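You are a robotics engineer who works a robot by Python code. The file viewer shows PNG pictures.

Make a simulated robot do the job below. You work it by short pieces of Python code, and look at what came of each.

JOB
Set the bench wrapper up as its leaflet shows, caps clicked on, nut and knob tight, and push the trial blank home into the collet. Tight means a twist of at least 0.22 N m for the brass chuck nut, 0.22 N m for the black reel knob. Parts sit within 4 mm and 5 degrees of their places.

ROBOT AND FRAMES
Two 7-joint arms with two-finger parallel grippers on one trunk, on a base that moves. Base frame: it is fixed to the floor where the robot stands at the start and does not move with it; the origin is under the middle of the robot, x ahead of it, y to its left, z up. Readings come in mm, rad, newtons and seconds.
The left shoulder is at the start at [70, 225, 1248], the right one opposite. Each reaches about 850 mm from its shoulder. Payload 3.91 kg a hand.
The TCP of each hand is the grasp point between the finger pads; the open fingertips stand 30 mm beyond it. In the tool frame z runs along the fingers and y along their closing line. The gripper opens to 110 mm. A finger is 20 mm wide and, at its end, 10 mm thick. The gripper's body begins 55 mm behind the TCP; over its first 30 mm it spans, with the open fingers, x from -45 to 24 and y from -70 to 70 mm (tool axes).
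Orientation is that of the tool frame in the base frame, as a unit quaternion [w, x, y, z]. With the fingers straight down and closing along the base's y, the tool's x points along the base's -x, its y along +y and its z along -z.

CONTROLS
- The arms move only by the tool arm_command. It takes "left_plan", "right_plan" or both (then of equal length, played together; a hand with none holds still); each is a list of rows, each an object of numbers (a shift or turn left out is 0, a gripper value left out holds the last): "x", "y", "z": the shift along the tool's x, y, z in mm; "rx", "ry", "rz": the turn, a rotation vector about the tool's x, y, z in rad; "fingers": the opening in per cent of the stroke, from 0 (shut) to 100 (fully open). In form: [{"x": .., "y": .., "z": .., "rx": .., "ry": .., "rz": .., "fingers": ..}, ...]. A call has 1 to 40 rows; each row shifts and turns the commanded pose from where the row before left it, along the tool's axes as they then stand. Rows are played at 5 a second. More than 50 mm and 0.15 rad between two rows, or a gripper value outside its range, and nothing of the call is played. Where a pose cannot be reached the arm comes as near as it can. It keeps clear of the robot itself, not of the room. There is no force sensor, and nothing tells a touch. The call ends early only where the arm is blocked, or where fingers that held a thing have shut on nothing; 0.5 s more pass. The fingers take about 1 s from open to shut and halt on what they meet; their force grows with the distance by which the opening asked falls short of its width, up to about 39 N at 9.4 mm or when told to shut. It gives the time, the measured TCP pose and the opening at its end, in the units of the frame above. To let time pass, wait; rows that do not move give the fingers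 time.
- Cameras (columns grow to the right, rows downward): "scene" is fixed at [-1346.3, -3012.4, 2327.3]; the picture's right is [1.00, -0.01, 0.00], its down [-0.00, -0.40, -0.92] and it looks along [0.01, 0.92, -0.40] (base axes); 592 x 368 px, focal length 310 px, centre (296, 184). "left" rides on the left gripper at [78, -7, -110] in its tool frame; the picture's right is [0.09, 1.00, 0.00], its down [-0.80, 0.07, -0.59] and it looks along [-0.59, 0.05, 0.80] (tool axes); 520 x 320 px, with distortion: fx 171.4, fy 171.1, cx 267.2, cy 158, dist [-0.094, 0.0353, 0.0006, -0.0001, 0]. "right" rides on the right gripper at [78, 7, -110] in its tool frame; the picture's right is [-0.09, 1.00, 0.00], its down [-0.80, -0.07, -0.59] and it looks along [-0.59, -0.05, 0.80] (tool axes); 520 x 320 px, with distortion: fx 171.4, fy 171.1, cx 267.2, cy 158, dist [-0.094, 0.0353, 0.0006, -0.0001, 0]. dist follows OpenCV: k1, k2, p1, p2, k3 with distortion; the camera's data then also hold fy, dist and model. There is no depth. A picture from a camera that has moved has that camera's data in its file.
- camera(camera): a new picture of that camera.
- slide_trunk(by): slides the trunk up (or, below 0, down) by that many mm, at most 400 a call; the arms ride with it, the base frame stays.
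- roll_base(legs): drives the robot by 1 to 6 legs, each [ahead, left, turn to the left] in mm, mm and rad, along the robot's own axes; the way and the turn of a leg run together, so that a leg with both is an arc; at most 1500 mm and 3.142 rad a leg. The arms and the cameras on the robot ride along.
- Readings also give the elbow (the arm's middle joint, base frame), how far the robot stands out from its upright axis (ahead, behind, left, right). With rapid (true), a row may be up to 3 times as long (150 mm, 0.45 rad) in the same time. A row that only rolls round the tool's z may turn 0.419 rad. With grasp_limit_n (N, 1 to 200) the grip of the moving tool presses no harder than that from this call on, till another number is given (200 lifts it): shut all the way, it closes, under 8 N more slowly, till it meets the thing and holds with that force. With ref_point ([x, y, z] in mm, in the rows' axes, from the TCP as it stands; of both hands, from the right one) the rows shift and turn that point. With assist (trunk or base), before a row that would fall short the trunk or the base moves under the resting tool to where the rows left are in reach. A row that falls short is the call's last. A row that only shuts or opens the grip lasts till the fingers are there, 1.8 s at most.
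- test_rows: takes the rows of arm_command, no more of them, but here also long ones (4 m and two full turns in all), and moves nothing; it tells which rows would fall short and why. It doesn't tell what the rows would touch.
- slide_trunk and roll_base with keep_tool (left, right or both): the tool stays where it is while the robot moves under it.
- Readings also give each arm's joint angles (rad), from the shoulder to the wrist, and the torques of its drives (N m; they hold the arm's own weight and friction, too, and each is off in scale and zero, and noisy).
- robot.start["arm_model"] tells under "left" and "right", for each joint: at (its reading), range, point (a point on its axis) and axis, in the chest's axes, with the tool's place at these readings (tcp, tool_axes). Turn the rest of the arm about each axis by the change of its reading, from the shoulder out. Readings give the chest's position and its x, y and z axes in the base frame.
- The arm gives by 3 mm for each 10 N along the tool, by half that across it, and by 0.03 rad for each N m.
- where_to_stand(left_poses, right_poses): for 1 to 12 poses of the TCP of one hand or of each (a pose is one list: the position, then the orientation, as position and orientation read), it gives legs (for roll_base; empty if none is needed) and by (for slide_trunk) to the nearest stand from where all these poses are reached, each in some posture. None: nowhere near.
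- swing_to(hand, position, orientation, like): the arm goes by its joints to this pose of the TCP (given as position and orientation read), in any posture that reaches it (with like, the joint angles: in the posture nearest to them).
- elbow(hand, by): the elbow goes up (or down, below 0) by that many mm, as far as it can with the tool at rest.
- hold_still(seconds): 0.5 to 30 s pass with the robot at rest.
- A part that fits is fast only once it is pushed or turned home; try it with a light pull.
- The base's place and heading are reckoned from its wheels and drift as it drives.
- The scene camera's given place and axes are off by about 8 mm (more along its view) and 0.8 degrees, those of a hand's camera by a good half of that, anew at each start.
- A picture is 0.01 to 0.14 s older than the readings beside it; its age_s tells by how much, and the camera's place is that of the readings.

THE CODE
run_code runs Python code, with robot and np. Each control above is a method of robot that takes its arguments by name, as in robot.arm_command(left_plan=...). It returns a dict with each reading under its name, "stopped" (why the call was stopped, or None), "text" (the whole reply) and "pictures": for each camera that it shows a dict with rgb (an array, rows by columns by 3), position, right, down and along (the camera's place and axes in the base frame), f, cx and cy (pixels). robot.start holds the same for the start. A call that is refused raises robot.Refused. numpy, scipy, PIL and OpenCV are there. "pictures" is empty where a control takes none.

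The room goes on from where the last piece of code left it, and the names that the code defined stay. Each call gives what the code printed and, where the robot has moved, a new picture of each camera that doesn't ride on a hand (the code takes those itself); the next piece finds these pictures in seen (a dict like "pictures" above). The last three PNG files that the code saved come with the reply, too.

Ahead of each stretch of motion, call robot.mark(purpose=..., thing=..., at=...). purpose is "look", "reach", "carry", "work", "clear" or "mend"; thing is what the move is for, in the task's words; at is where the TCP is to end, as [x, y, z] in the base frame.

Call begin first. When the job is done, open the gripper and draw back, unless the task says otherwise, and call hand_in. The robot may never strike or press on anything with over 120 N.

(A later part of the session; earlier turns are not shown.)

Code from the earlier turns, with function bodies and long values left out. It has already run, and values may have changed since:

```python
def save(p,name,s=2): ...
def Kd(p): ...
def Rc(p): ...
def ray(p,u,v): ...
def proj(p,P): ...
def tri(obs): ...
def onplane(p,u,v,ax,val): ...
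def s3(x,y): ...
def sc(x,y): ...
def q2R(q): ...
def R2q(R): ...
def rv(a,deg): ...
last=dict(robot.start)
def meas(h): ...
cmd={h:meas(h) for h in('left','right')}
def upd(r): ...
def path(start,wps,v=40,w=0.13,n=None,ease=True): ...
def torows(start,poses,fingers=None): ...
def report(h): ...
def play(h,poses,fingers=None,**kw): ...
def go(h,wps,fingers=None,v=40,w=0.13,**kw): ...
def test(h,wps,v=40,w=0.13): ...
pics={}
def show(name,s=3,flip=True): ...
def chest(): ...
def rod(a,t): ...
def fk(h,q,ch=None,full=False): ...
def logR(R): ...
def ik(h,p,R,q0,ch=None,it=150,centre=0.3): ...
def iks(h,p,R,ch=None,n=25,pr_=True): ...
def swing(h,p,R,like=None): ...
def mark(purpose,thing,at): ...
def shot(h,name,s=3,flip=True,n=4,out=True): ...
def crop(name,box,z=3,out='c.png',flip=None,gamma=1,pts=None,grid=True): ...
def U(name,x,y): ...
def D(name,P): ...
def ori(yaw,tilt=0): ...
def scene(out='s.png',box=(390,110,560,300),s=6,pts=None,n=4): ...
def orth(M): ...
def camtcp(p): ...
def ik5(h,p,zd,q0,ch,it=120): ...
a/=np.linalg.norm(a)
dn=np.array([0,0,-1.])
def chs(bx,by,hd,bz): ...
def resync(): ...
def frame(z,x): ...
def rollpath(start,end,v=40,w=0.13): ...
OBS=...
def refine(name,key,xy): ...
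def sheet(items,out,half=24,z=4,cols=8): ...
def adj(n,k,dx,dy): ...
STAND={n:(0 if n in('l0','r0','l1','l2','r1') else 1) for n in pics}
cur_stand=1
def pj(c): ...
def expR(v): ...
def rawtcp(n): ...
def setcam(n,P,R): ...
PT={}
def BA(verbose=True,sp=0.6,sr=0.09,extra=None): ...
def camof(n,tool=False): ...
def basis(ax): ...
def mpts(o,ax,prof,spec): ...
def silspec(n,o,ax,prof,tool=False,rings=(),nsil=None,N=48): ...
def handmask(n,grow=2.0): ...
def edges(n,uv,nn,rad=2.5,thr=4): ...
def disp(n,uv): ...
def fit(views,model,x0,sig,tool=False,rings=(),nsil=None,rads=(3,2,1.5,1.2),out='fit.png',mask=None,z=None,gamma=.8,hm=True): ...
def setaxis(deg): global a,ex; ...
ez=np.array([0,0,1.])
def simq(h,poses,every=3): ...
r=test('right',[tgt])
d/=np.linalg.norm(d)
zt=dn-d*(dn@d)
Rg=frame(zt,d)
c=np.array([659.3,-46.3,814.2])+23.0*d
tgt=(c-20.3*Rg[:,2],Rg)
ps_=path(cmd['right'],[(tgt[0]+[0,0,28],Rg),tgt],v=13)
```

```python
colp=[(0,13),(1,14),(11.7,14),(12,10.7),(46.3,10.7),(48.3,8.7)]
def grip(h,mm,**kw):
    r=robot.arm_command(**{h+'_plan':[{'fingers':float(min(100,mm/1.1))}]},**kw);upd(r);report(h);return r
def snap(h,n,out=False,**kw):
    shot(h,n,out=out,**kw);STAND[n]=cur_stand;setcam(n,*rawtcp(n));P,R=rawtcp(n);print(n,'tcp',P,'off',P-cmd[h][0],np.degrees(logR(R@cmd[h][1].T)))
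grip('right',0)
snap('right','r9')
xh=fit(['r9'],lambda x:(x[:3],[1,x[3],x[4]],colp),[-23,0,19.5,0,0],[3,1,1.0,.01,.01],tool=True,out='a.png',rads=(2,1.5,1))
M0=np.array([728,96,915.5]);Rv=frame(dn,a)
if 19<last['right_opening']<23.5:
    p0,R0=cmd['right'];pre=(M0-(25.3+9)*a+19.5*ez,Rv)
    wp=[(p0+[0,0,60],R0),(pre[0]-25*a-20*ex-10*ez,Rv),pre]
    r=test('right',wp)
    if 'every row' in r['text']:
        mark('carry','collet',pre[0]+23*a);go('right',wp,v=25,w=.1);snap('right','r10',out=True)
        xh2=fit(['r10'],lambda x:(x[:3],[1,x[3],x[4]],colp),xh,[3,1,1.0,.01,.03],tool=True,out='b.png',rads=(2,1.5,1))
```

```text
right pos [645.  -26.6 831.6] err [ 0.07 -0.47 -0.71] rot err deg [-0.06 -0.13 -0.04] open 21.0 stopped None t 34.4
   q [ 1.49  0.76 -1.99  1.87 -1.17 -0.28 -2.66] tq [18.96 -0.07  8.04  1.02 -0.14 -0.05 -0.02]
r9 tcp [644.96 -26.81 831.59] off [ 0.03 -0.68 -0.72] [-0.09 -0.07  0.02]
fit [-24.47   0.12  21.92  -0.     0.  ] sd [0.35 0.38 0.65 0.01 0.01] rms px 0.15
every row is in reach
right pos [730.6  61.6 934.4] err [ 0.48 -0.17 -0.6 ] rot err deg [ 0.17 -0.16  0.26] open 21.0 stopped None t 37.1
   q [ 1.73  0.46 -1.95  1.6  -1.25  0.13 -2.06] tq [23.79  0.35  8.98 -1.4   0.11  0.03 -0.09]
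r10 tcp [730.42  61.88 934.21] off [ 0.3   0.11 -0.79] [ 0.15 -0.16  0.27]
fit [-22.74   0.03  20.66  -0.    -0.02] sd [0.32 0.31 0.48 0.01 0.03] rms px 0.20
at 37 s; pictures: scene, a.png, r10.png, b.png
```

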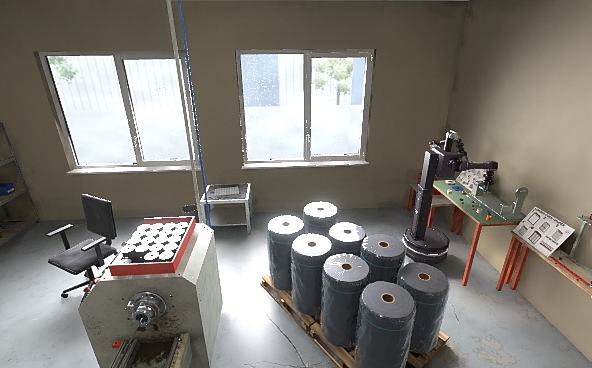

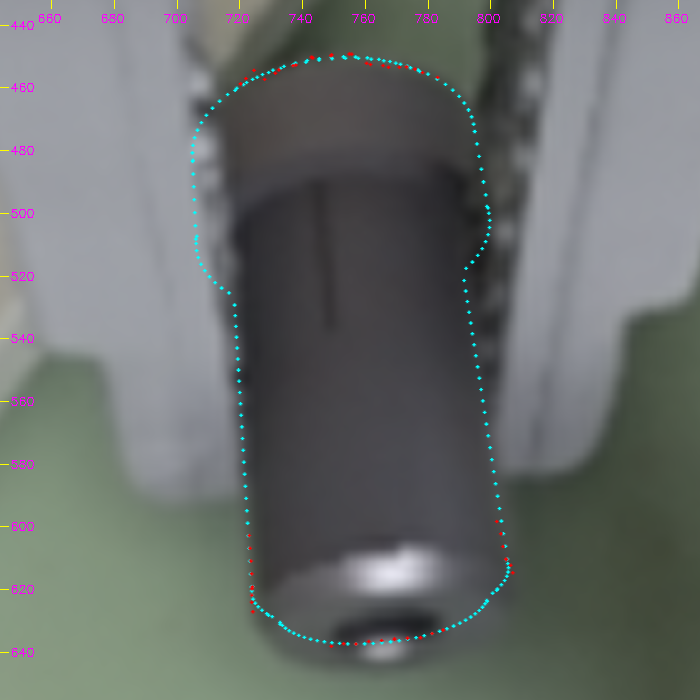

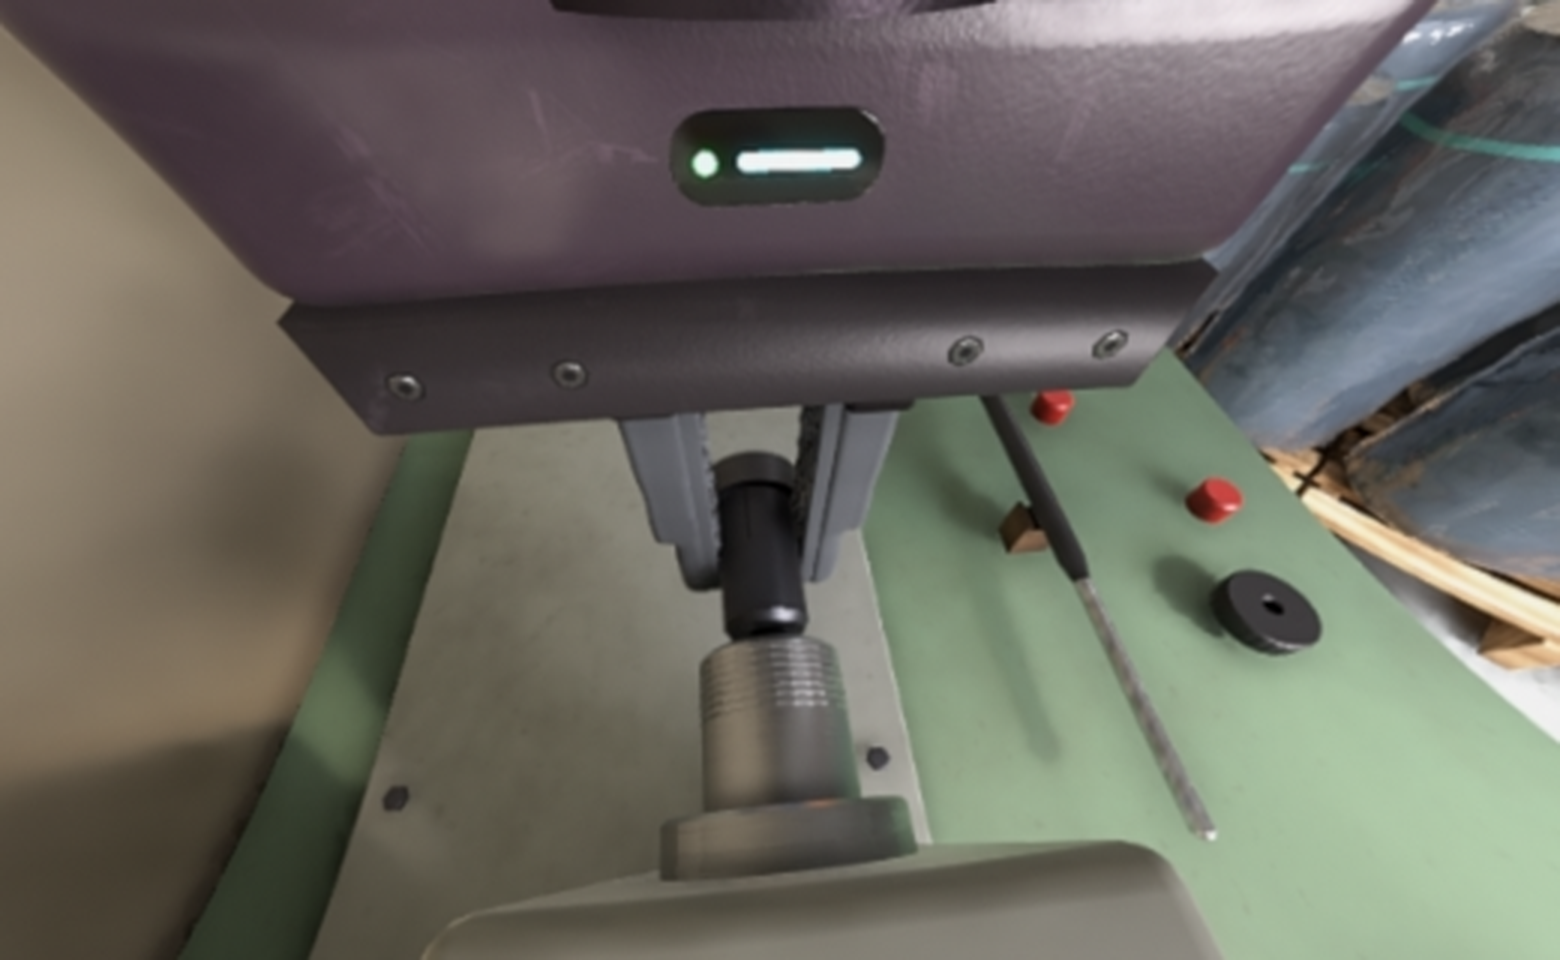

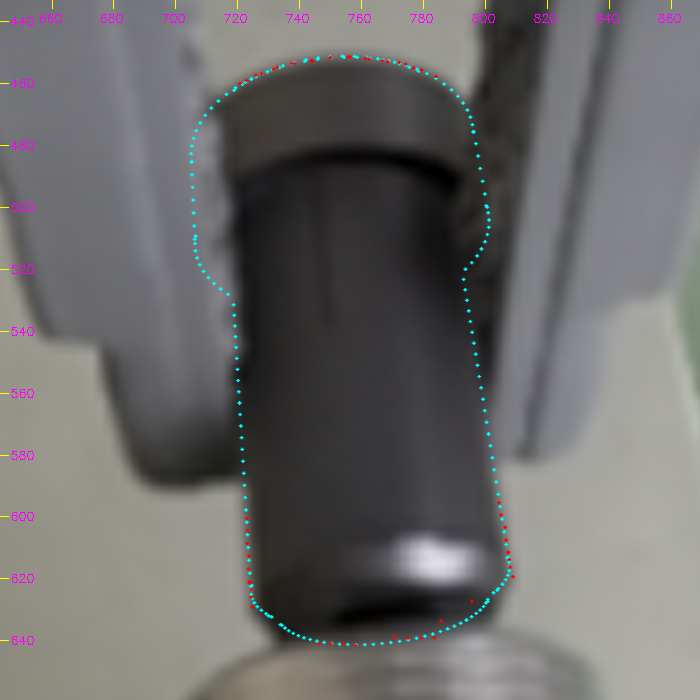

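```python
OBS['r10']={'cap1':refine('r10','cap1',(1215,500)),'knob':(1273,605),'s1':(877,757.5),'bl_l':(1210.5,837),'s4':(397,797)}
del OBS['l0']['s1']
s=BA(False)
print(pics['r10']['est'][0]-cmd['right'][0],np.degrees(logR(pics['r10']['est'][1]@cmd['right'][1].T)),PT['mouth'])
def spm(x): return (x[:3],[-np.sin(x[8]),np.cos(x[8]),0],[(0,x[4]-.7),(.7,x[4]),(x[5],x[4]),(x[5]+.1,x[6]-.5),(x[5]+.6,x[6]),(x[7],x[6]),(0,x[3])])
xm=fit(['r6','r10','r2'],spm,[*PT['mouth'],11.2,17,35,25,45,np.radians(3.55)],[2,2,2,1,1,3,2,3,.004],rings=(6,),nsil=6,rads=(3,2,1.5,1.0),out='a.png',mask=lambda n,sp,d:(sp[:,0]!=5)&((sp[:,0]==6)|(n!='r2')))
xh=fit(['r8'],lambda x:(x[:3],[1,x[3],x[4]],colp),[-22,-2,19.4,0,0],[3,2,.5,.02,.005],tool=True,out='b.png',rads=(1.2,1))
xh=fit(['r9'],lambda x:(x[:3],[1,x[3],x[4]],colp),[-22,0,19.5,0,0],[3,2,.5,.02,.005],tool=True,out='c.png',rads=(1.2,1))
P,R=pics['r10']['est'];print('mouth in tool',R.T@(xm[:3]-P),R.T@a)
```

```text
cost 73.01318592381818 n 151
L [-3.46 -4.3   1.94  0.13 -0.02 -0.12] [0.55 0.43 0.94 0.1  0.14 0.11]
R [-5.94 -0.46  3.87 -0.16  0.21  0.21] [0.43 0.32 0.74 0.08 0.1  0.08] fing [ 0.41 -1.35]
stands [-1.88 -0.65 -0.07]
[-0.27  0.25 -0.68] [ 0.17 -0.14  0.28] [727.98  95.29 915.89]
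fit [728.1   95.7  915.59  11.13  16.7   32.85  25.6   44.98   0.06] sd [0.06 0.1  0.13 0.11 0.05 0.16 0.07 3.   0.  ] rms px 0.23
fit [-20.55  -1.94  16.94   0.02  -0.  ] sd [0.26 0.23 0.51 0.01 0.  ] rms px 0.16
fit [-20.73   0.18  17.76  -0.01   0.  ] sd [0.34 0.61 0.63 0.01 0.  ] rms px 0.28
mouth in tool [33.68  0.45 18.83] [1. 0. 0.]
at 37 s; pictures: a.png, b.png, c.png
```

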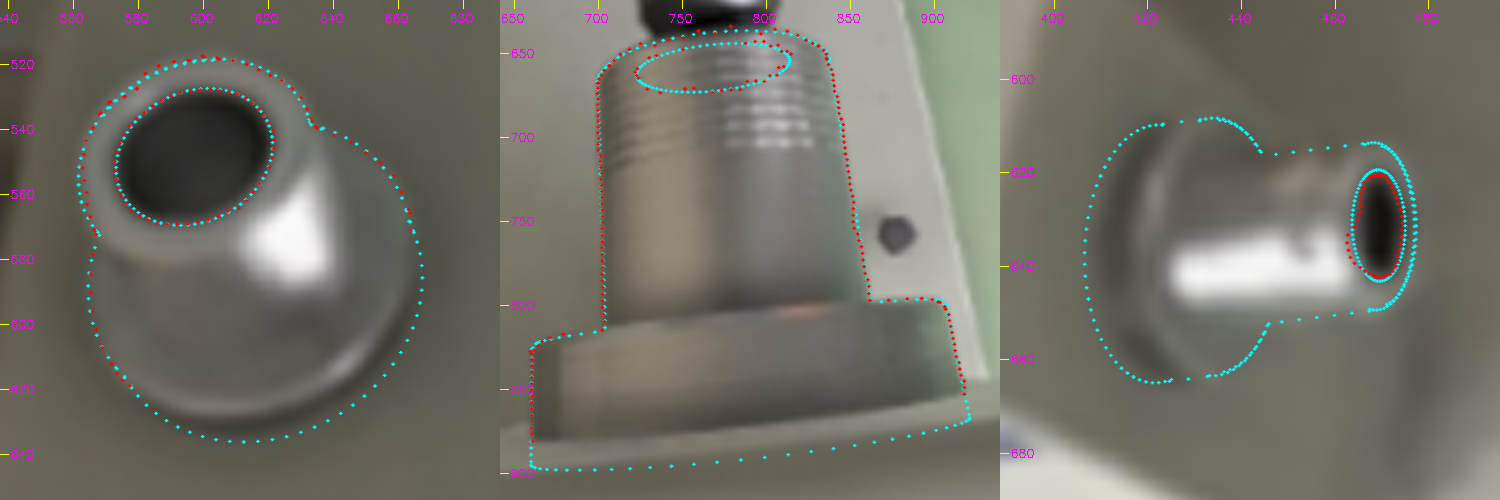

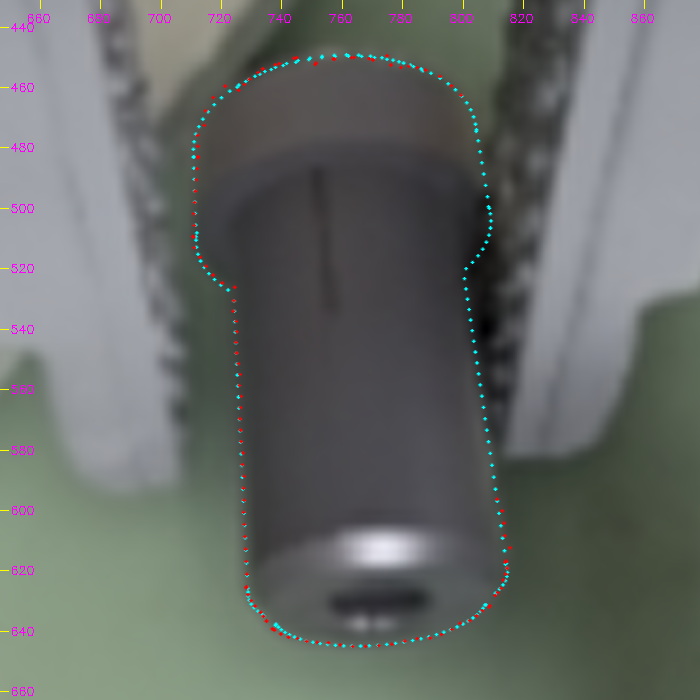

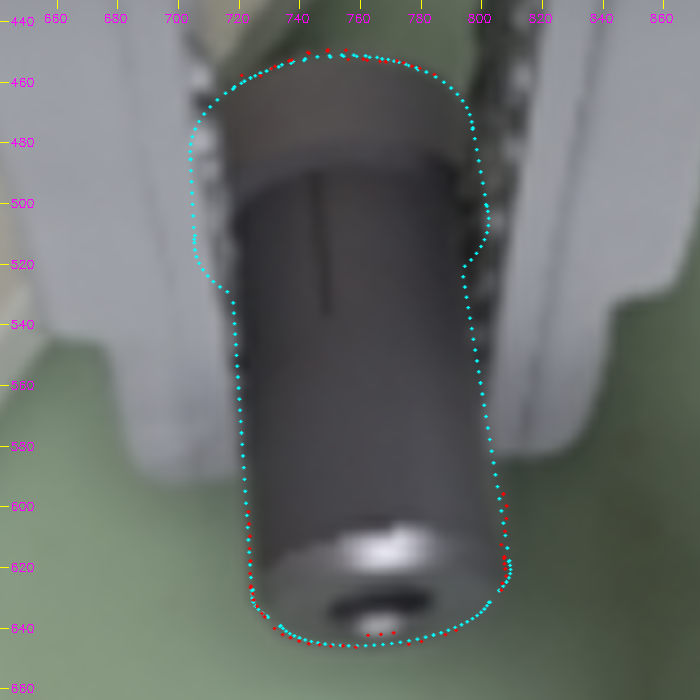

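```python
M0=xm[:3].copy();print(np.degrees(xm[8]))
def rel(h,dv,v=4,dR=None,**kw):
    p,R=cmd[h];return go(h,[(p+np.array(dv,float),R if dR is None else dR@R)],v=v,**kw)
p,R=cmd['right']
mark('work','collet',p+23*a)
rel('right',12*a+0.3*R[:,1],v=3)
def mouth(n,out='a.png'):
    P,R=pics[n]['est']
    x=fit([n],lambda x:spm(np.r_[x,xm[3:]]),M0,[3,3,.5],nsil=6,rads=(3,2,1),out=out,mask=lambda n,sp,d:(sp[:,0]!=5));print('mouth in tool',R.T@(x-P))
snap('right','r11');mouth('r11');crop('r11',(620,420,920,760),3,'b.png',gamma=.7);
```

```text
3.557749588792999
right pos [730.7  71.5 933.9] err [ 1.02 -2.26 -1.1 ] rot err deg [-0.16 -0.01 -0.06] open 21.0 stopped None t 38.5
   q [ 1.77  0.41 -2.    1.59 -1.21  0.17 -2.02] tq [26.1  -0.53  9.76 -2.29  0.07  0.13  0.03]
r11 tcp [730.36  72.   933.19] off [ 0.68 -1.76 -1.81] [-0.11 -0.01 -0.01]
fit [728.72  95.55 914.39] sd [0.04 0.14 0.26] rms px 0.20
mouth in tool [23.65 -0.19 18.75]
at 39 s; pictures: scene, a.png, b.png
```

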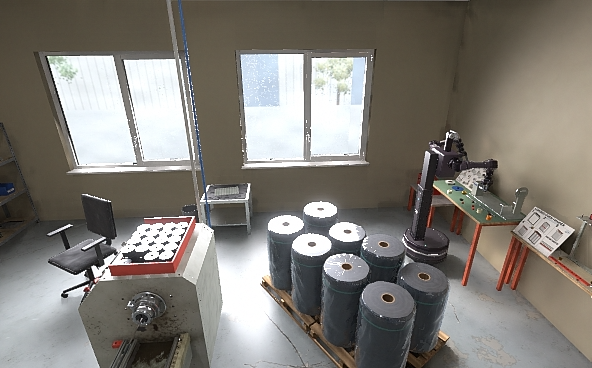

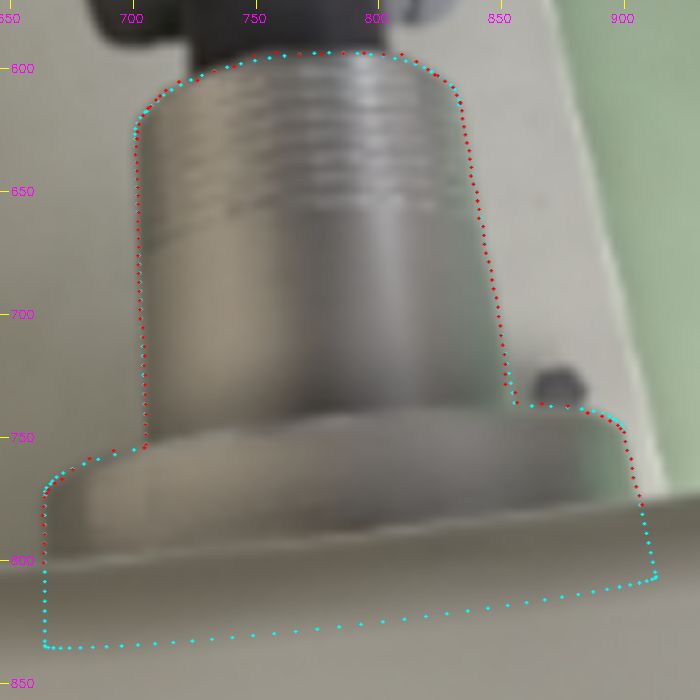

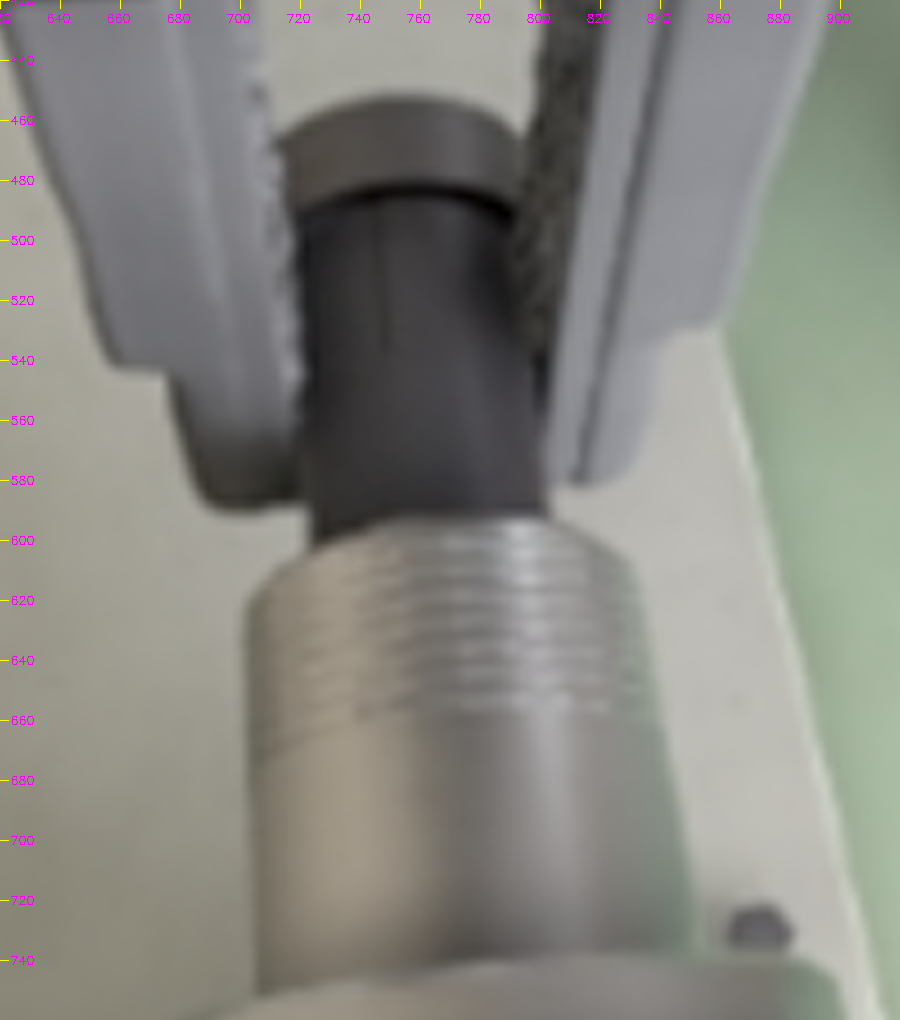

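```python
def tq(h): return np.array(last[h+'_joint torques'])
def force(h,t0,pt=20):
    P,R,pts,axs=fk(h,last[h+'_joint angles'],None,True);P=P+R[:,2]*pt
    J=np.cross(axs,P-pts)/1000;w=1/np.array([.8,.8,.5,.5,.12,.12,.1])
    F=np.linalg.lstsq(J*w[:,None],(tq(h)-t0)*w,rcond=None)[0];print('   force by hand (ex,a,z)',np.array([F@ex,F@a,F[2]]),'dtq7 %.2f'%(tq(h)-t0)[6]);return F
t0=tq('right')
rel('right',12.5*a+0.3*ez,v=3.2);force('right',t0)
snap('right','r12');mouth('r12');crop('r12',(620,420,920,760),3,'b.png',gamma=.7);
```

```text
right pos [728.9  85.2 933.9] err [-0.01 -1.04 -1.4 ] rot err deg [-0.16 -0.01 -0.06] open 21.0 stopped None t 39.7
   q [ 1.76  0.37 -1.99  1.58 -1.22  0.17 -2.  ] tq [26.3  -1.24 10.73 -2.91  0.73 -0.04  0.07]
   force by hand (ex,a,z) [ 1.78  1.81 -0.15] dtq7 0.04
r12 tcp [728.59  85.55 934.18] off [-0.32 -0.69 -1.12] [-0.14 -0.01 -0.06]
fit [727.82  96.11 915.61] sd [0.07 0.2  0.33] rms px 0.16
mouth in tool [10.63 -0.13 18.55]
at 40 s; pictures: scene, a.png, b.png
```

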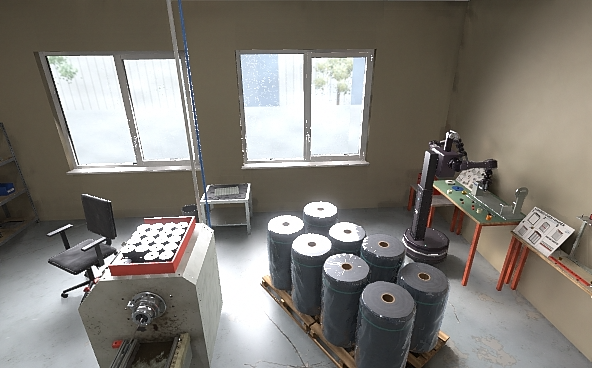

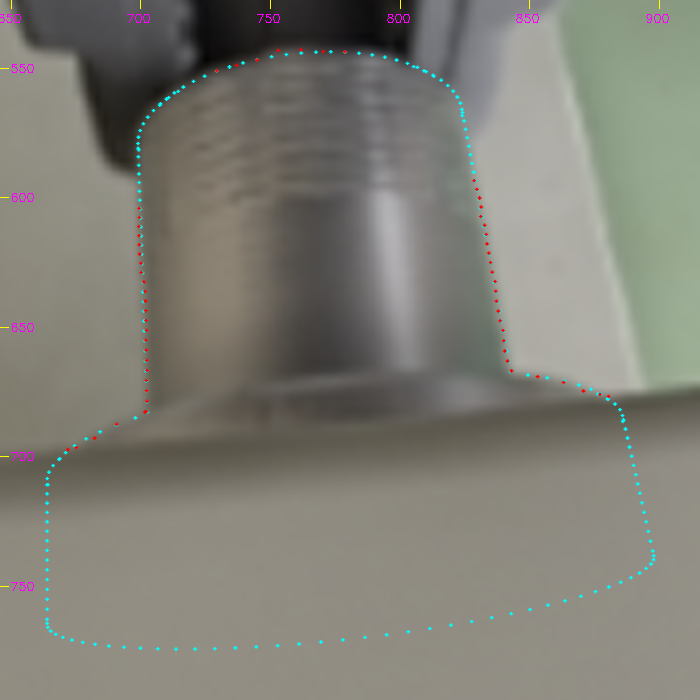

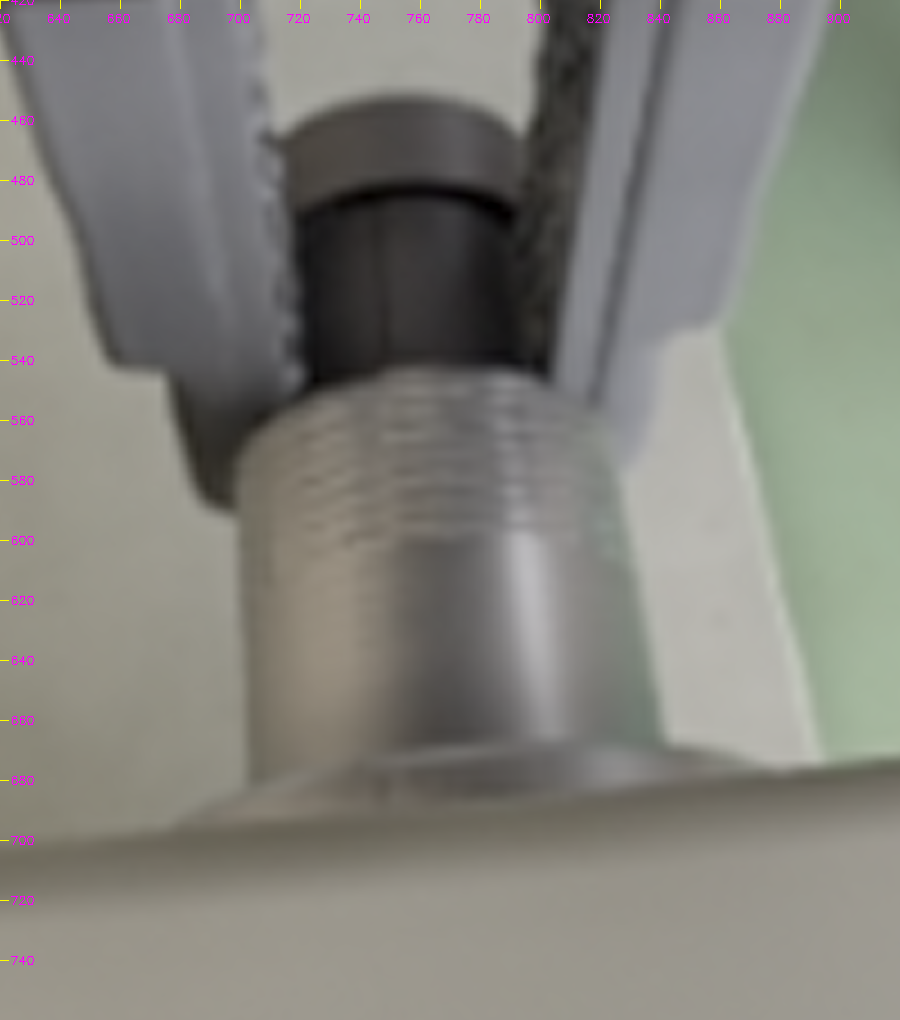

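```python
p,R=cmd['right']
mark('work','collet',p-23.5*a)
grip('right',38)
rel('right',-23.5*a,v=9)
snap('right','r13');mouth('r13');crop('r13',(620,420,920,760),3,'b.png',gamma=.7)
xh=fit(['r13'],lambda x:(x[:3],[1,x[3],x[4]],colp[:4]+[(30,10.7)]),[-1,0,19.5,0,0],[3,2,2,.02,.05],tool=True,out='c.png',rads=(2,1.2,1),mask=lambda n,sp,d:sp[:,0]<4)
```

```text
right pos [731.1  87.  936.7] err [2.19 0.76 1.4 ] rot err deg [-0.16 -0.01 -0.06] open 38.0 stopped None t 40.8
   q [ 1.76  0.37 -1.99  1.58 -1.22  0.17 -2.  ] tq [22.95  1.13  8.14 -2.39  0.08  0.09 -0.1 ]
right pos [732.7  63.  936. ] err [2.34 0.22 0.7 ] rot err deg [-0.16 -0.01 -0.06] open 38.0 stopped None t 41.8
   q [ 1.77  0.43 -2.    1.6  -1.22  0.17 -2.04] tq [23.71 -0.5   8.34 -1.94 -0.07  0.07 -0.03]
r13 tcp [731.65  63.11 936.06] off [1.29 0.33 0.76] [-0.16  0.04 -0.09]
fit [728.82  96.03 915.27] sd [0.04 0.1  0.21] rms px 0.20
mouth in tool [33.08 -0.83 20.7 ]
fit [ 0.73 -0.4  22.72 -0.01 -0.01] sd [0.36 0.12 0.77 0.01 0.02] rms px 0.17
at 42 s; pictures: scene, a.png, b.png, c.png
```

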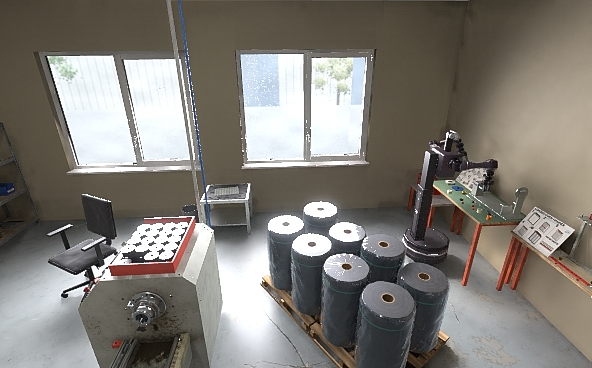

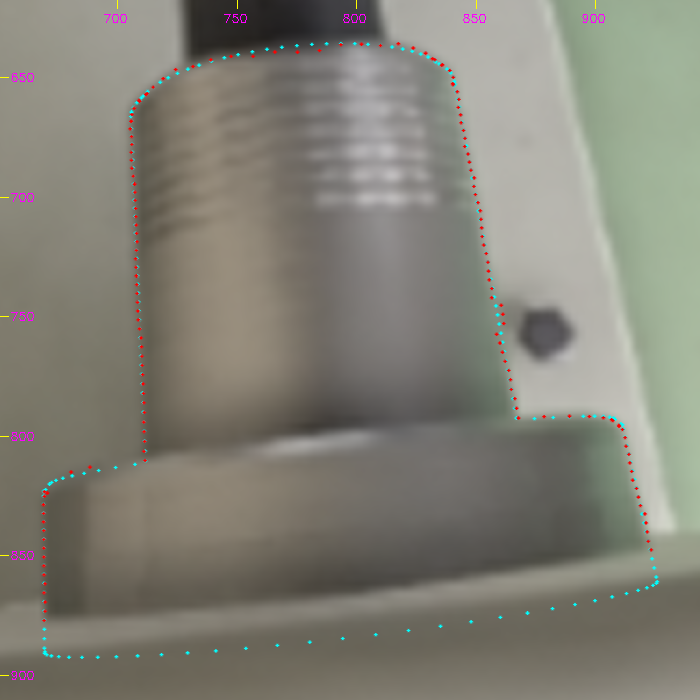

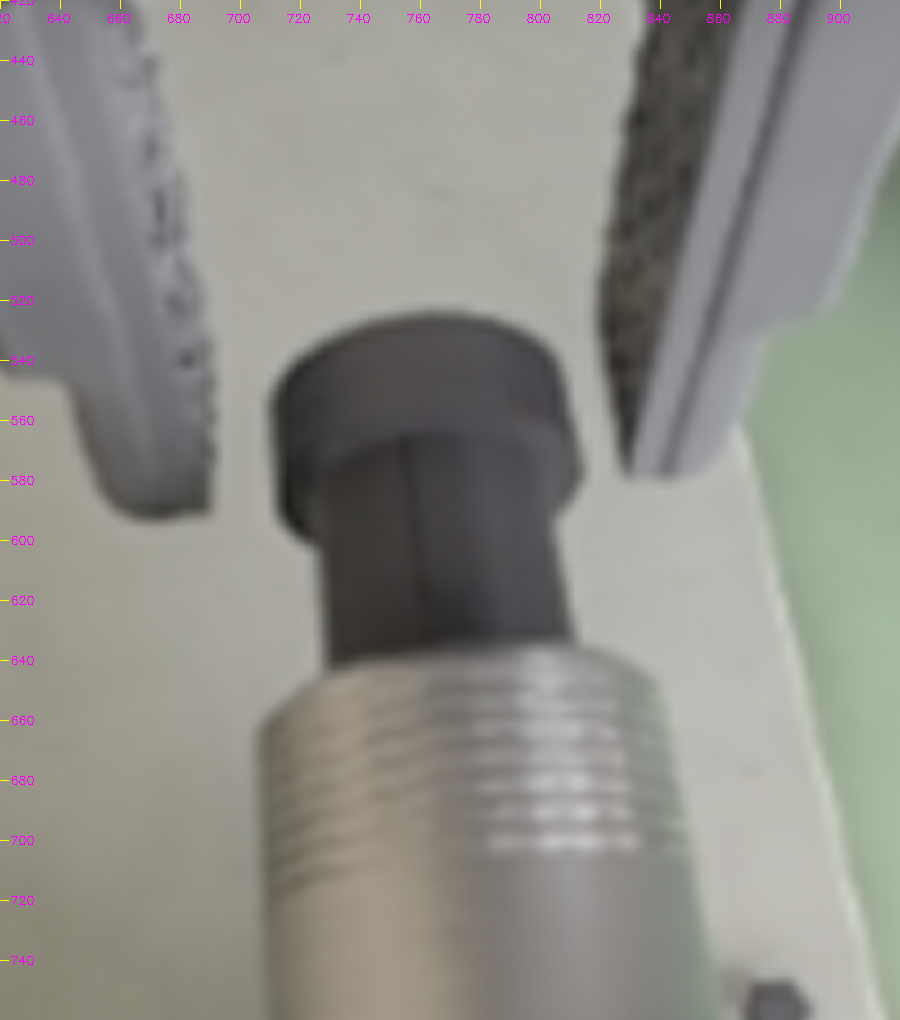

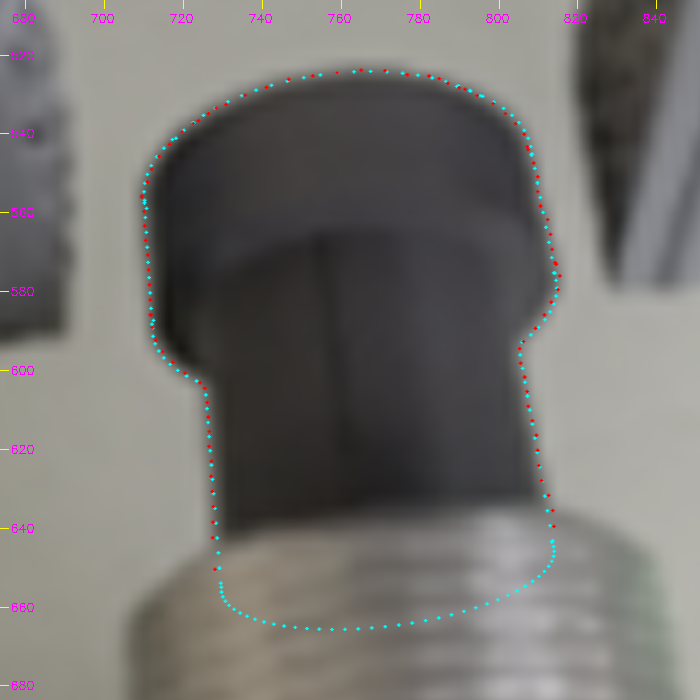

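```python
t0=tq('right');p,R=cmd['right']
mark('work','collet',p+23*a)
p1=p-0.6*ex+1.0*a-1*ez
ps_=[(p1,R)]
play('right',ps_,fingers=0,grasp_limit_n=20);force('right',t0)
ps_=path(cmd['right'],[(p1+4*a+1.2*ez,R),(p1+23.5*a+1.2*ez-.3*ex,R)],v=4)
if last['right_opening']>29.5: grip('right',0)
play('right',ps_);force('right',t0)
snap('right','r14');mouth('r14');crop('r14',(620,420,920,760),3,'b.png',gamma=.7);
```

```text
right pos [732.2  62.9 936.1] err [ 2.5  -0.84  1.8 ] rot err deg [-0.16 -0.01 -0.06] open 28.3 stopped None t 43.1
   q [ 1.77  0.43 -2.    1.6  -1.22  0.17 -2.04] tq [24.3  -0.73  8.38 -2.04  0.08  0.11 -0.07]
   force by hand (ex,a,z) [0.15 0.47 0.36] dtq7 -0.04
right pos [730.   84.4 936.9] err [ 2.05 -2.78  1.4 ] rot err deg [-0.56 -0.1  -0.23] open 28.2 stopped None t 44.7
   q [ 1.76  0.37 -1.99  1.57 -1.23  0.17 -2.  ] tq [20.79 -4.53 10.47 -1.11  2.27  0.45  0.04]
   force by hand (ex,a,z) [ 1.75  8.48 -6.  ] dtq7 0.07
r14 tcp [729.87  84.3  937.15] off [ 1.93 -2.88  1.65] [-0.58 -0.1  -0.25]
fit [729.17  96.54 916.03] sd [0.06 0.23 0.4 ] rms px 0.18
mouth in tool [12.47 -0.02 21.  ]
at 45 s; pictures: scene, a.png, b.png
```

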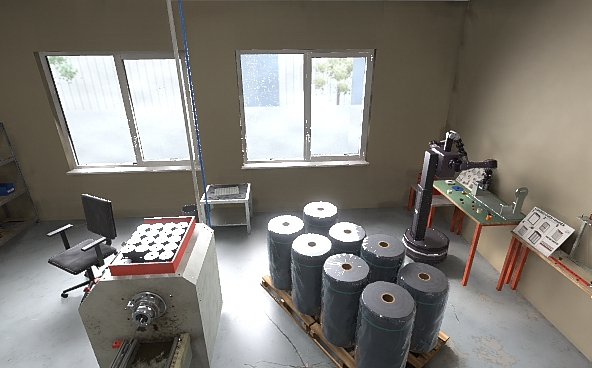

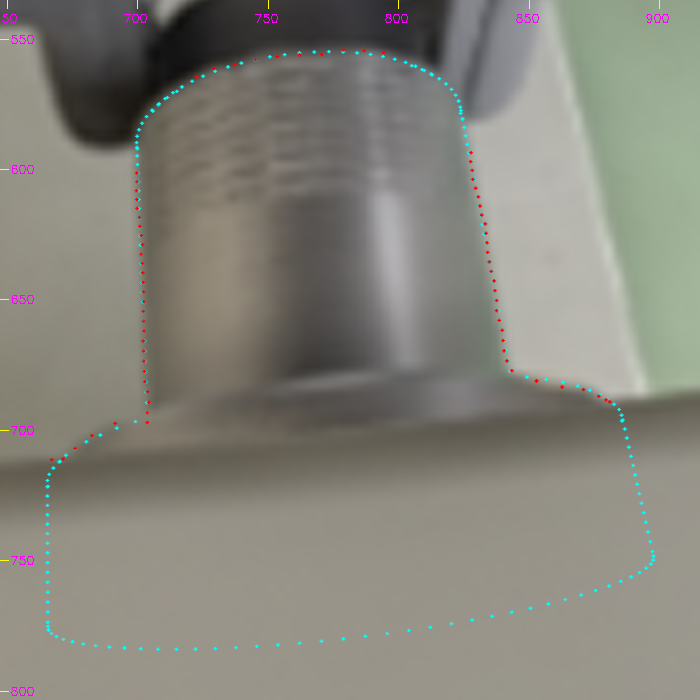

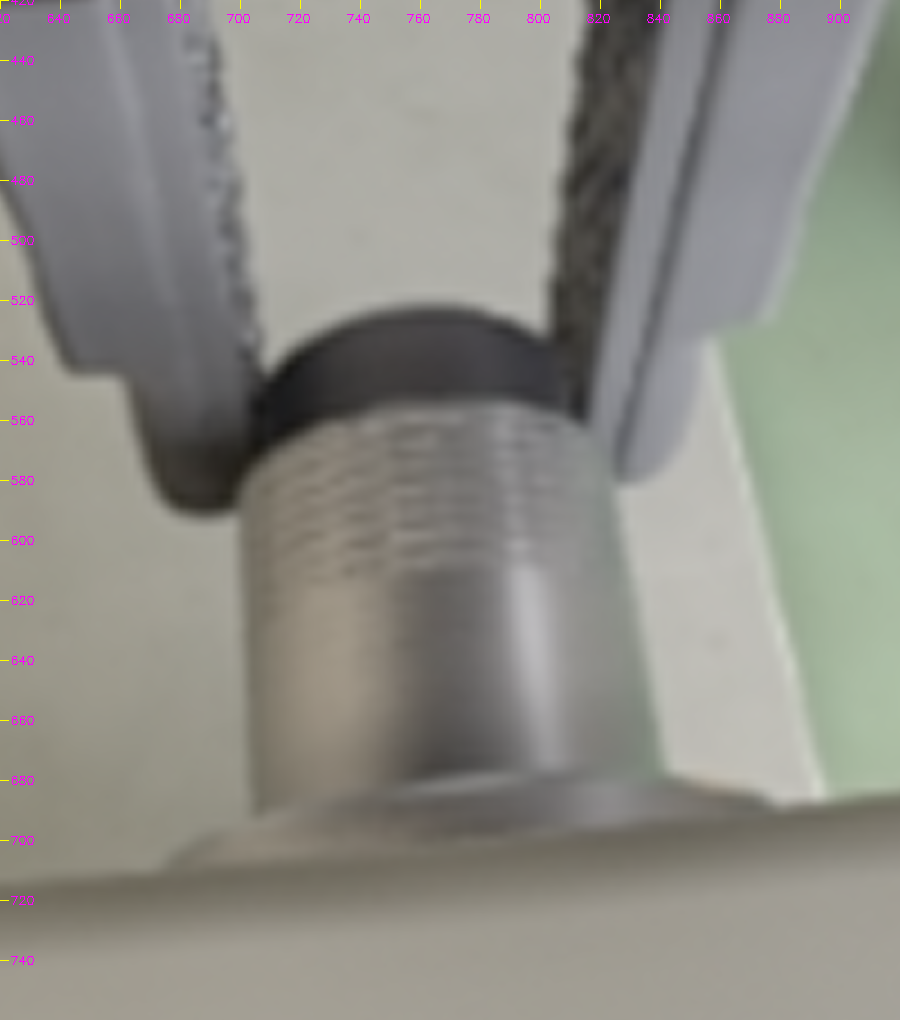

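```python
def toolpt(n,x,y,ax,val):
    p=pics[n];P,R=p['est'];o,r=ray(*U(n,x,y));o=R.T@(o-P);r=R.T@r;return o+r*(val-o[ax])/r[ax]
for q in[(372,435),(1135,383),(278,322),(1215,268)]:print(toolpt('r10',*q,2,-55),toolpt('r10',*q,0,24))
P,R=pics['r6']['est']
B=np.array([(x,y,z) for x in(-45,24) for y in(-70,70) for z in(-55,-85)]+[(72,7,-106),(0,0,30),(0,0,-190)])
crop('l5',(1060,300,1400,520),4,'a.png',gamma=.6,pts=P+B@R.T)
xn=fit(['l2','l3','r2','l0'],lambda x:(x[:3],dn,[(0,x[3]-1.5),(1.5,x[3]),(x[4]-1.5,x[3]),(x[4],x[3]-1.5)]),[*PT['nut'],23,28],[3,3,3,3,4],out='b.png')
crop('l3',(1090,680,1200,790),8,'c.png',gamma=.8)
print(tri([U('l2',744,498),U('r6',717,716),U('r2',290,675)]))
```

```text
[ 21.13  55.89 -55.  ] [ 24.    53.1  -57.88]
[ 21.08 -55.77 -55.  ] [ 24.   -52.21 -57.93]
[ -8.24  83.27 -55.  ] [ 24.    52.42 -75.53]
[ -8.93 -90.39 -55.  ] [ 24.   -51.02 -75.79]
fit [601.56 220.15 829.25  23.    30.62] sd [0.13 0.18 0.28 0.15 0.47] rms px 0.25
(array([678.12, 209.91, 967.89]), [0.7, 1.2, 1.2])
at 45 s; pictures: a.png, b.png, c.png
```

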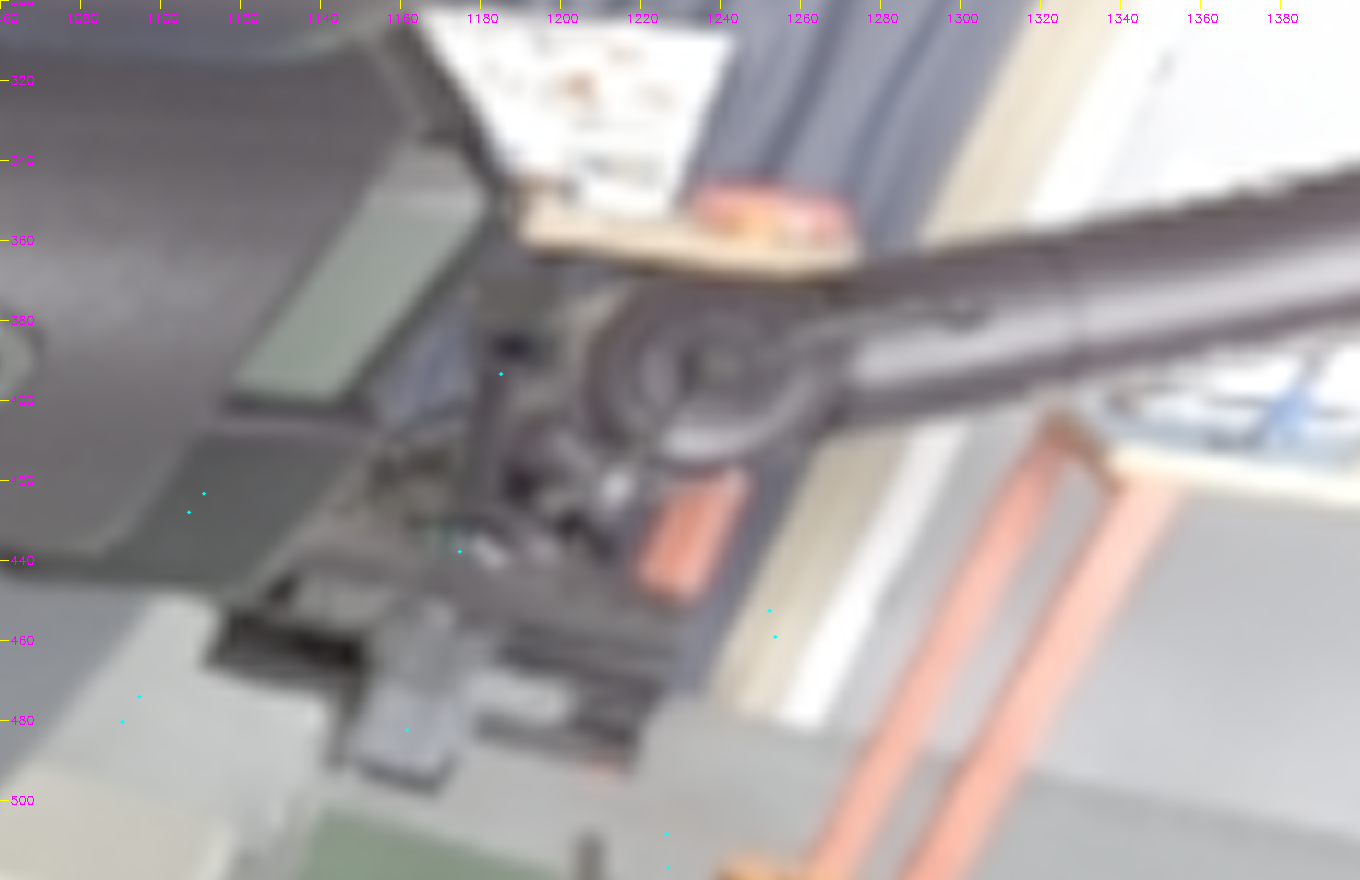

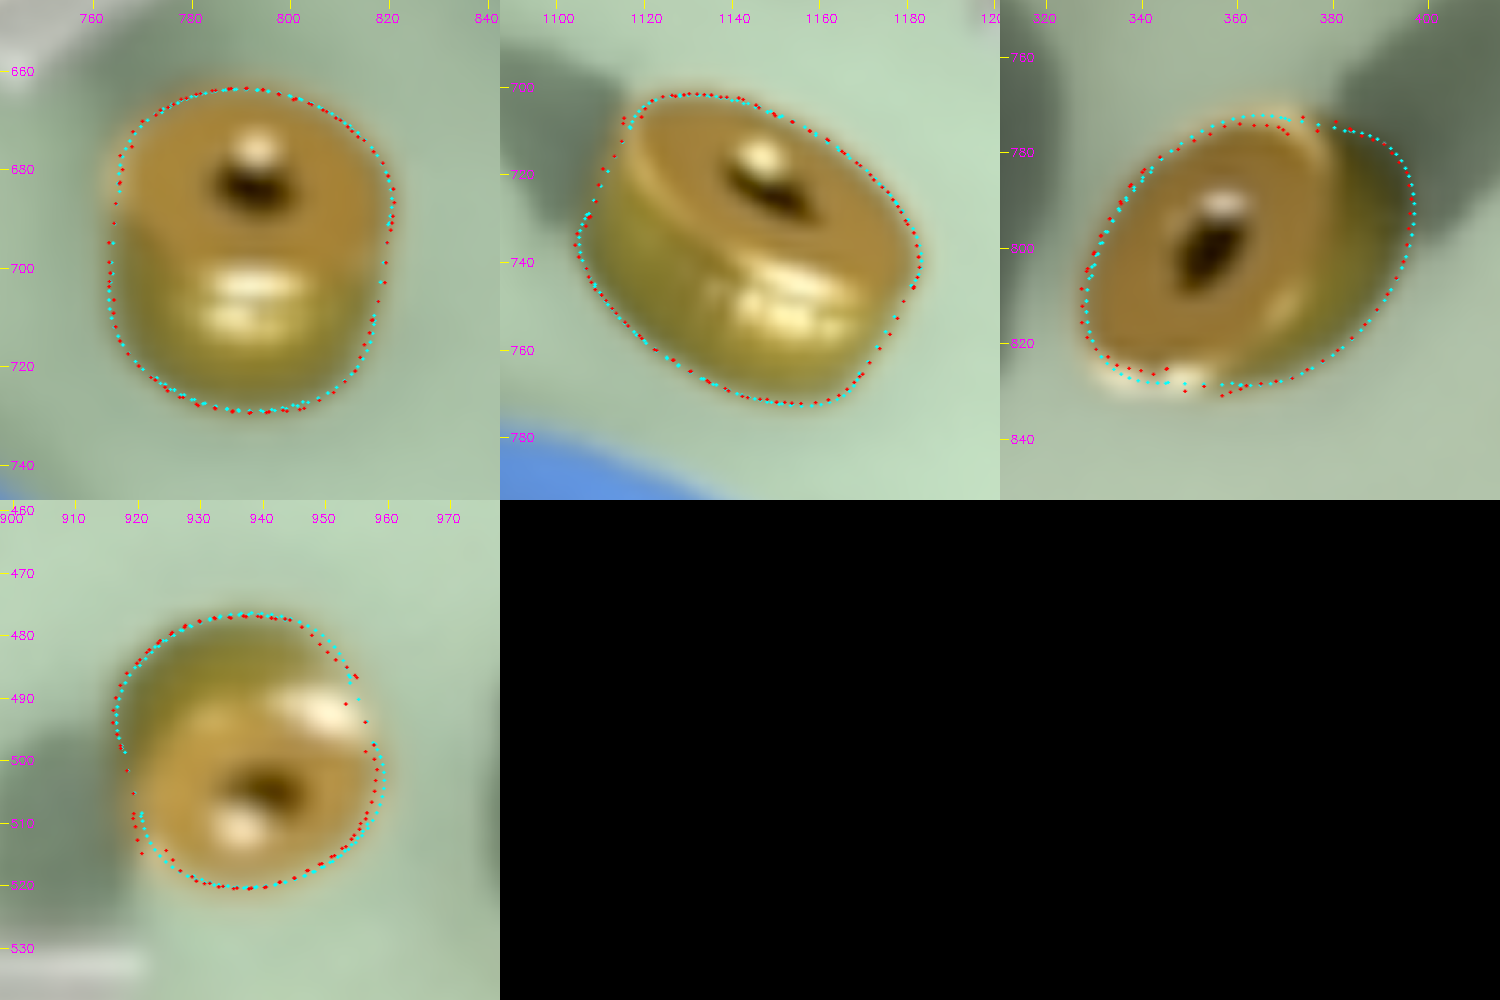

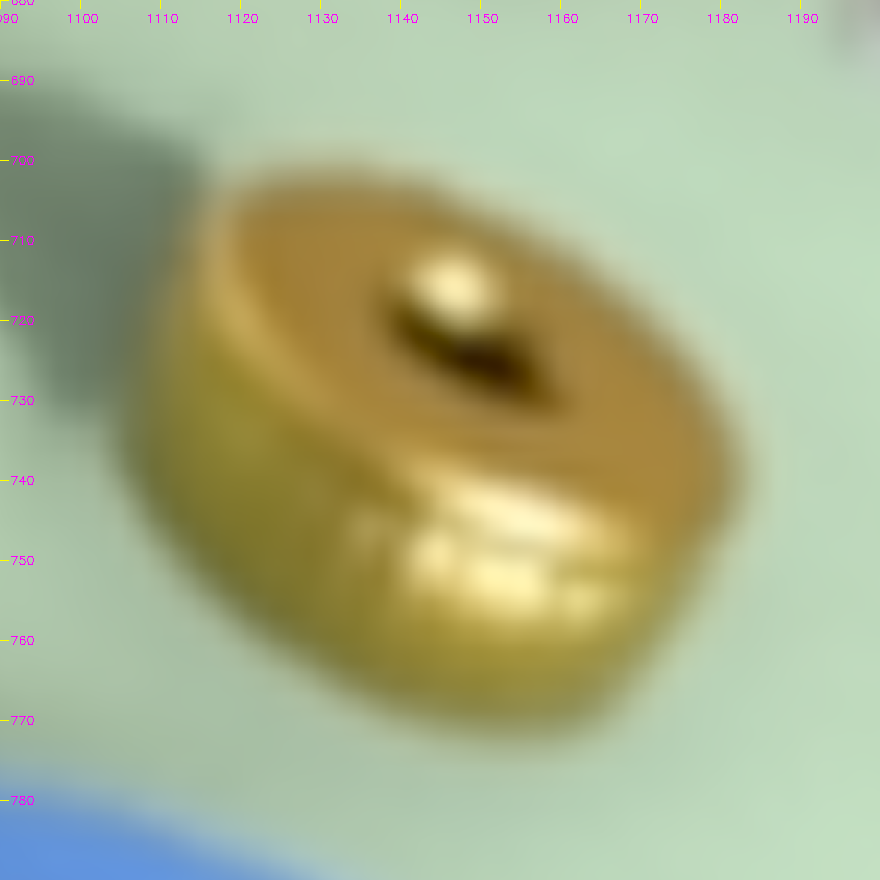

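```python
p,R=cmd['right']
mark('clear','collet',p+[0,0,35])
grip('right',66,grasp_limit_n=200)
hov=(np.array([601.6,220.1,885]),Rv)
wp=[(p+35*ez-5*a,R),(np.array([660,90,970.]),R),(np.array([604,120,950.]),R),(np.array([600,205,905.]),R),hov]
r=test('right',wp)
if 'every row' in r['text']:
    mark('reach','brass chuck nut',[601.6,220.1,834]);go('right',wp,v=35);snap('right','r15',out=True)
    nutp=[(0,21.5),(1.5,23),(28.5,23),(30,21.5)]
    xn=fit(['r15'],lambda x:(x[:3],dn,[(0,x[3]-1.5),(1.5,x[3]),(x[4]-1.5,x[3]),(x[4],x[3]-1.5)]),[601.6,220.1,829.3,23,30],[3,3,.5,1,2],out='b.png')
```

```text
right pos [728.3  88.6 935.5] err [0.35 1.42 0.  ] rot err deg [-0.17  0.16 -0.31] open 66.1 stopped None t 45.7
   q [ 1.76  0.37 -1.99  1.58 -1.22  0.17 -2.  ] tq [23.87 -0.7   8.26 -2.22  0.02  0.1  -0.01]
every row is in reach
right pos [601.4 223.3 886.2] err [-0.2  3.2  1.2] rot err deg [-0.25  0.07 -0.31] open 66.1 stopped None t 48.3
   q [ 1.65  0.02 -1.97  1.7  -1.17  0.03 -1.52] tq [20.37  1.41  8.46 -0.36  0.13  0.    0.04]
r15 tcp [601.46 223.47 886.07] off [-0.14  3.37  1.07] [-0.17  0.07 -0.26]
fit [600.97 221.47 829.3   23.75  19.11] sd [0.12 0.3  0.5  0.13 1.31] rms px 0.26
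at 48 s; pictures: scene, r15.png, b.png
```

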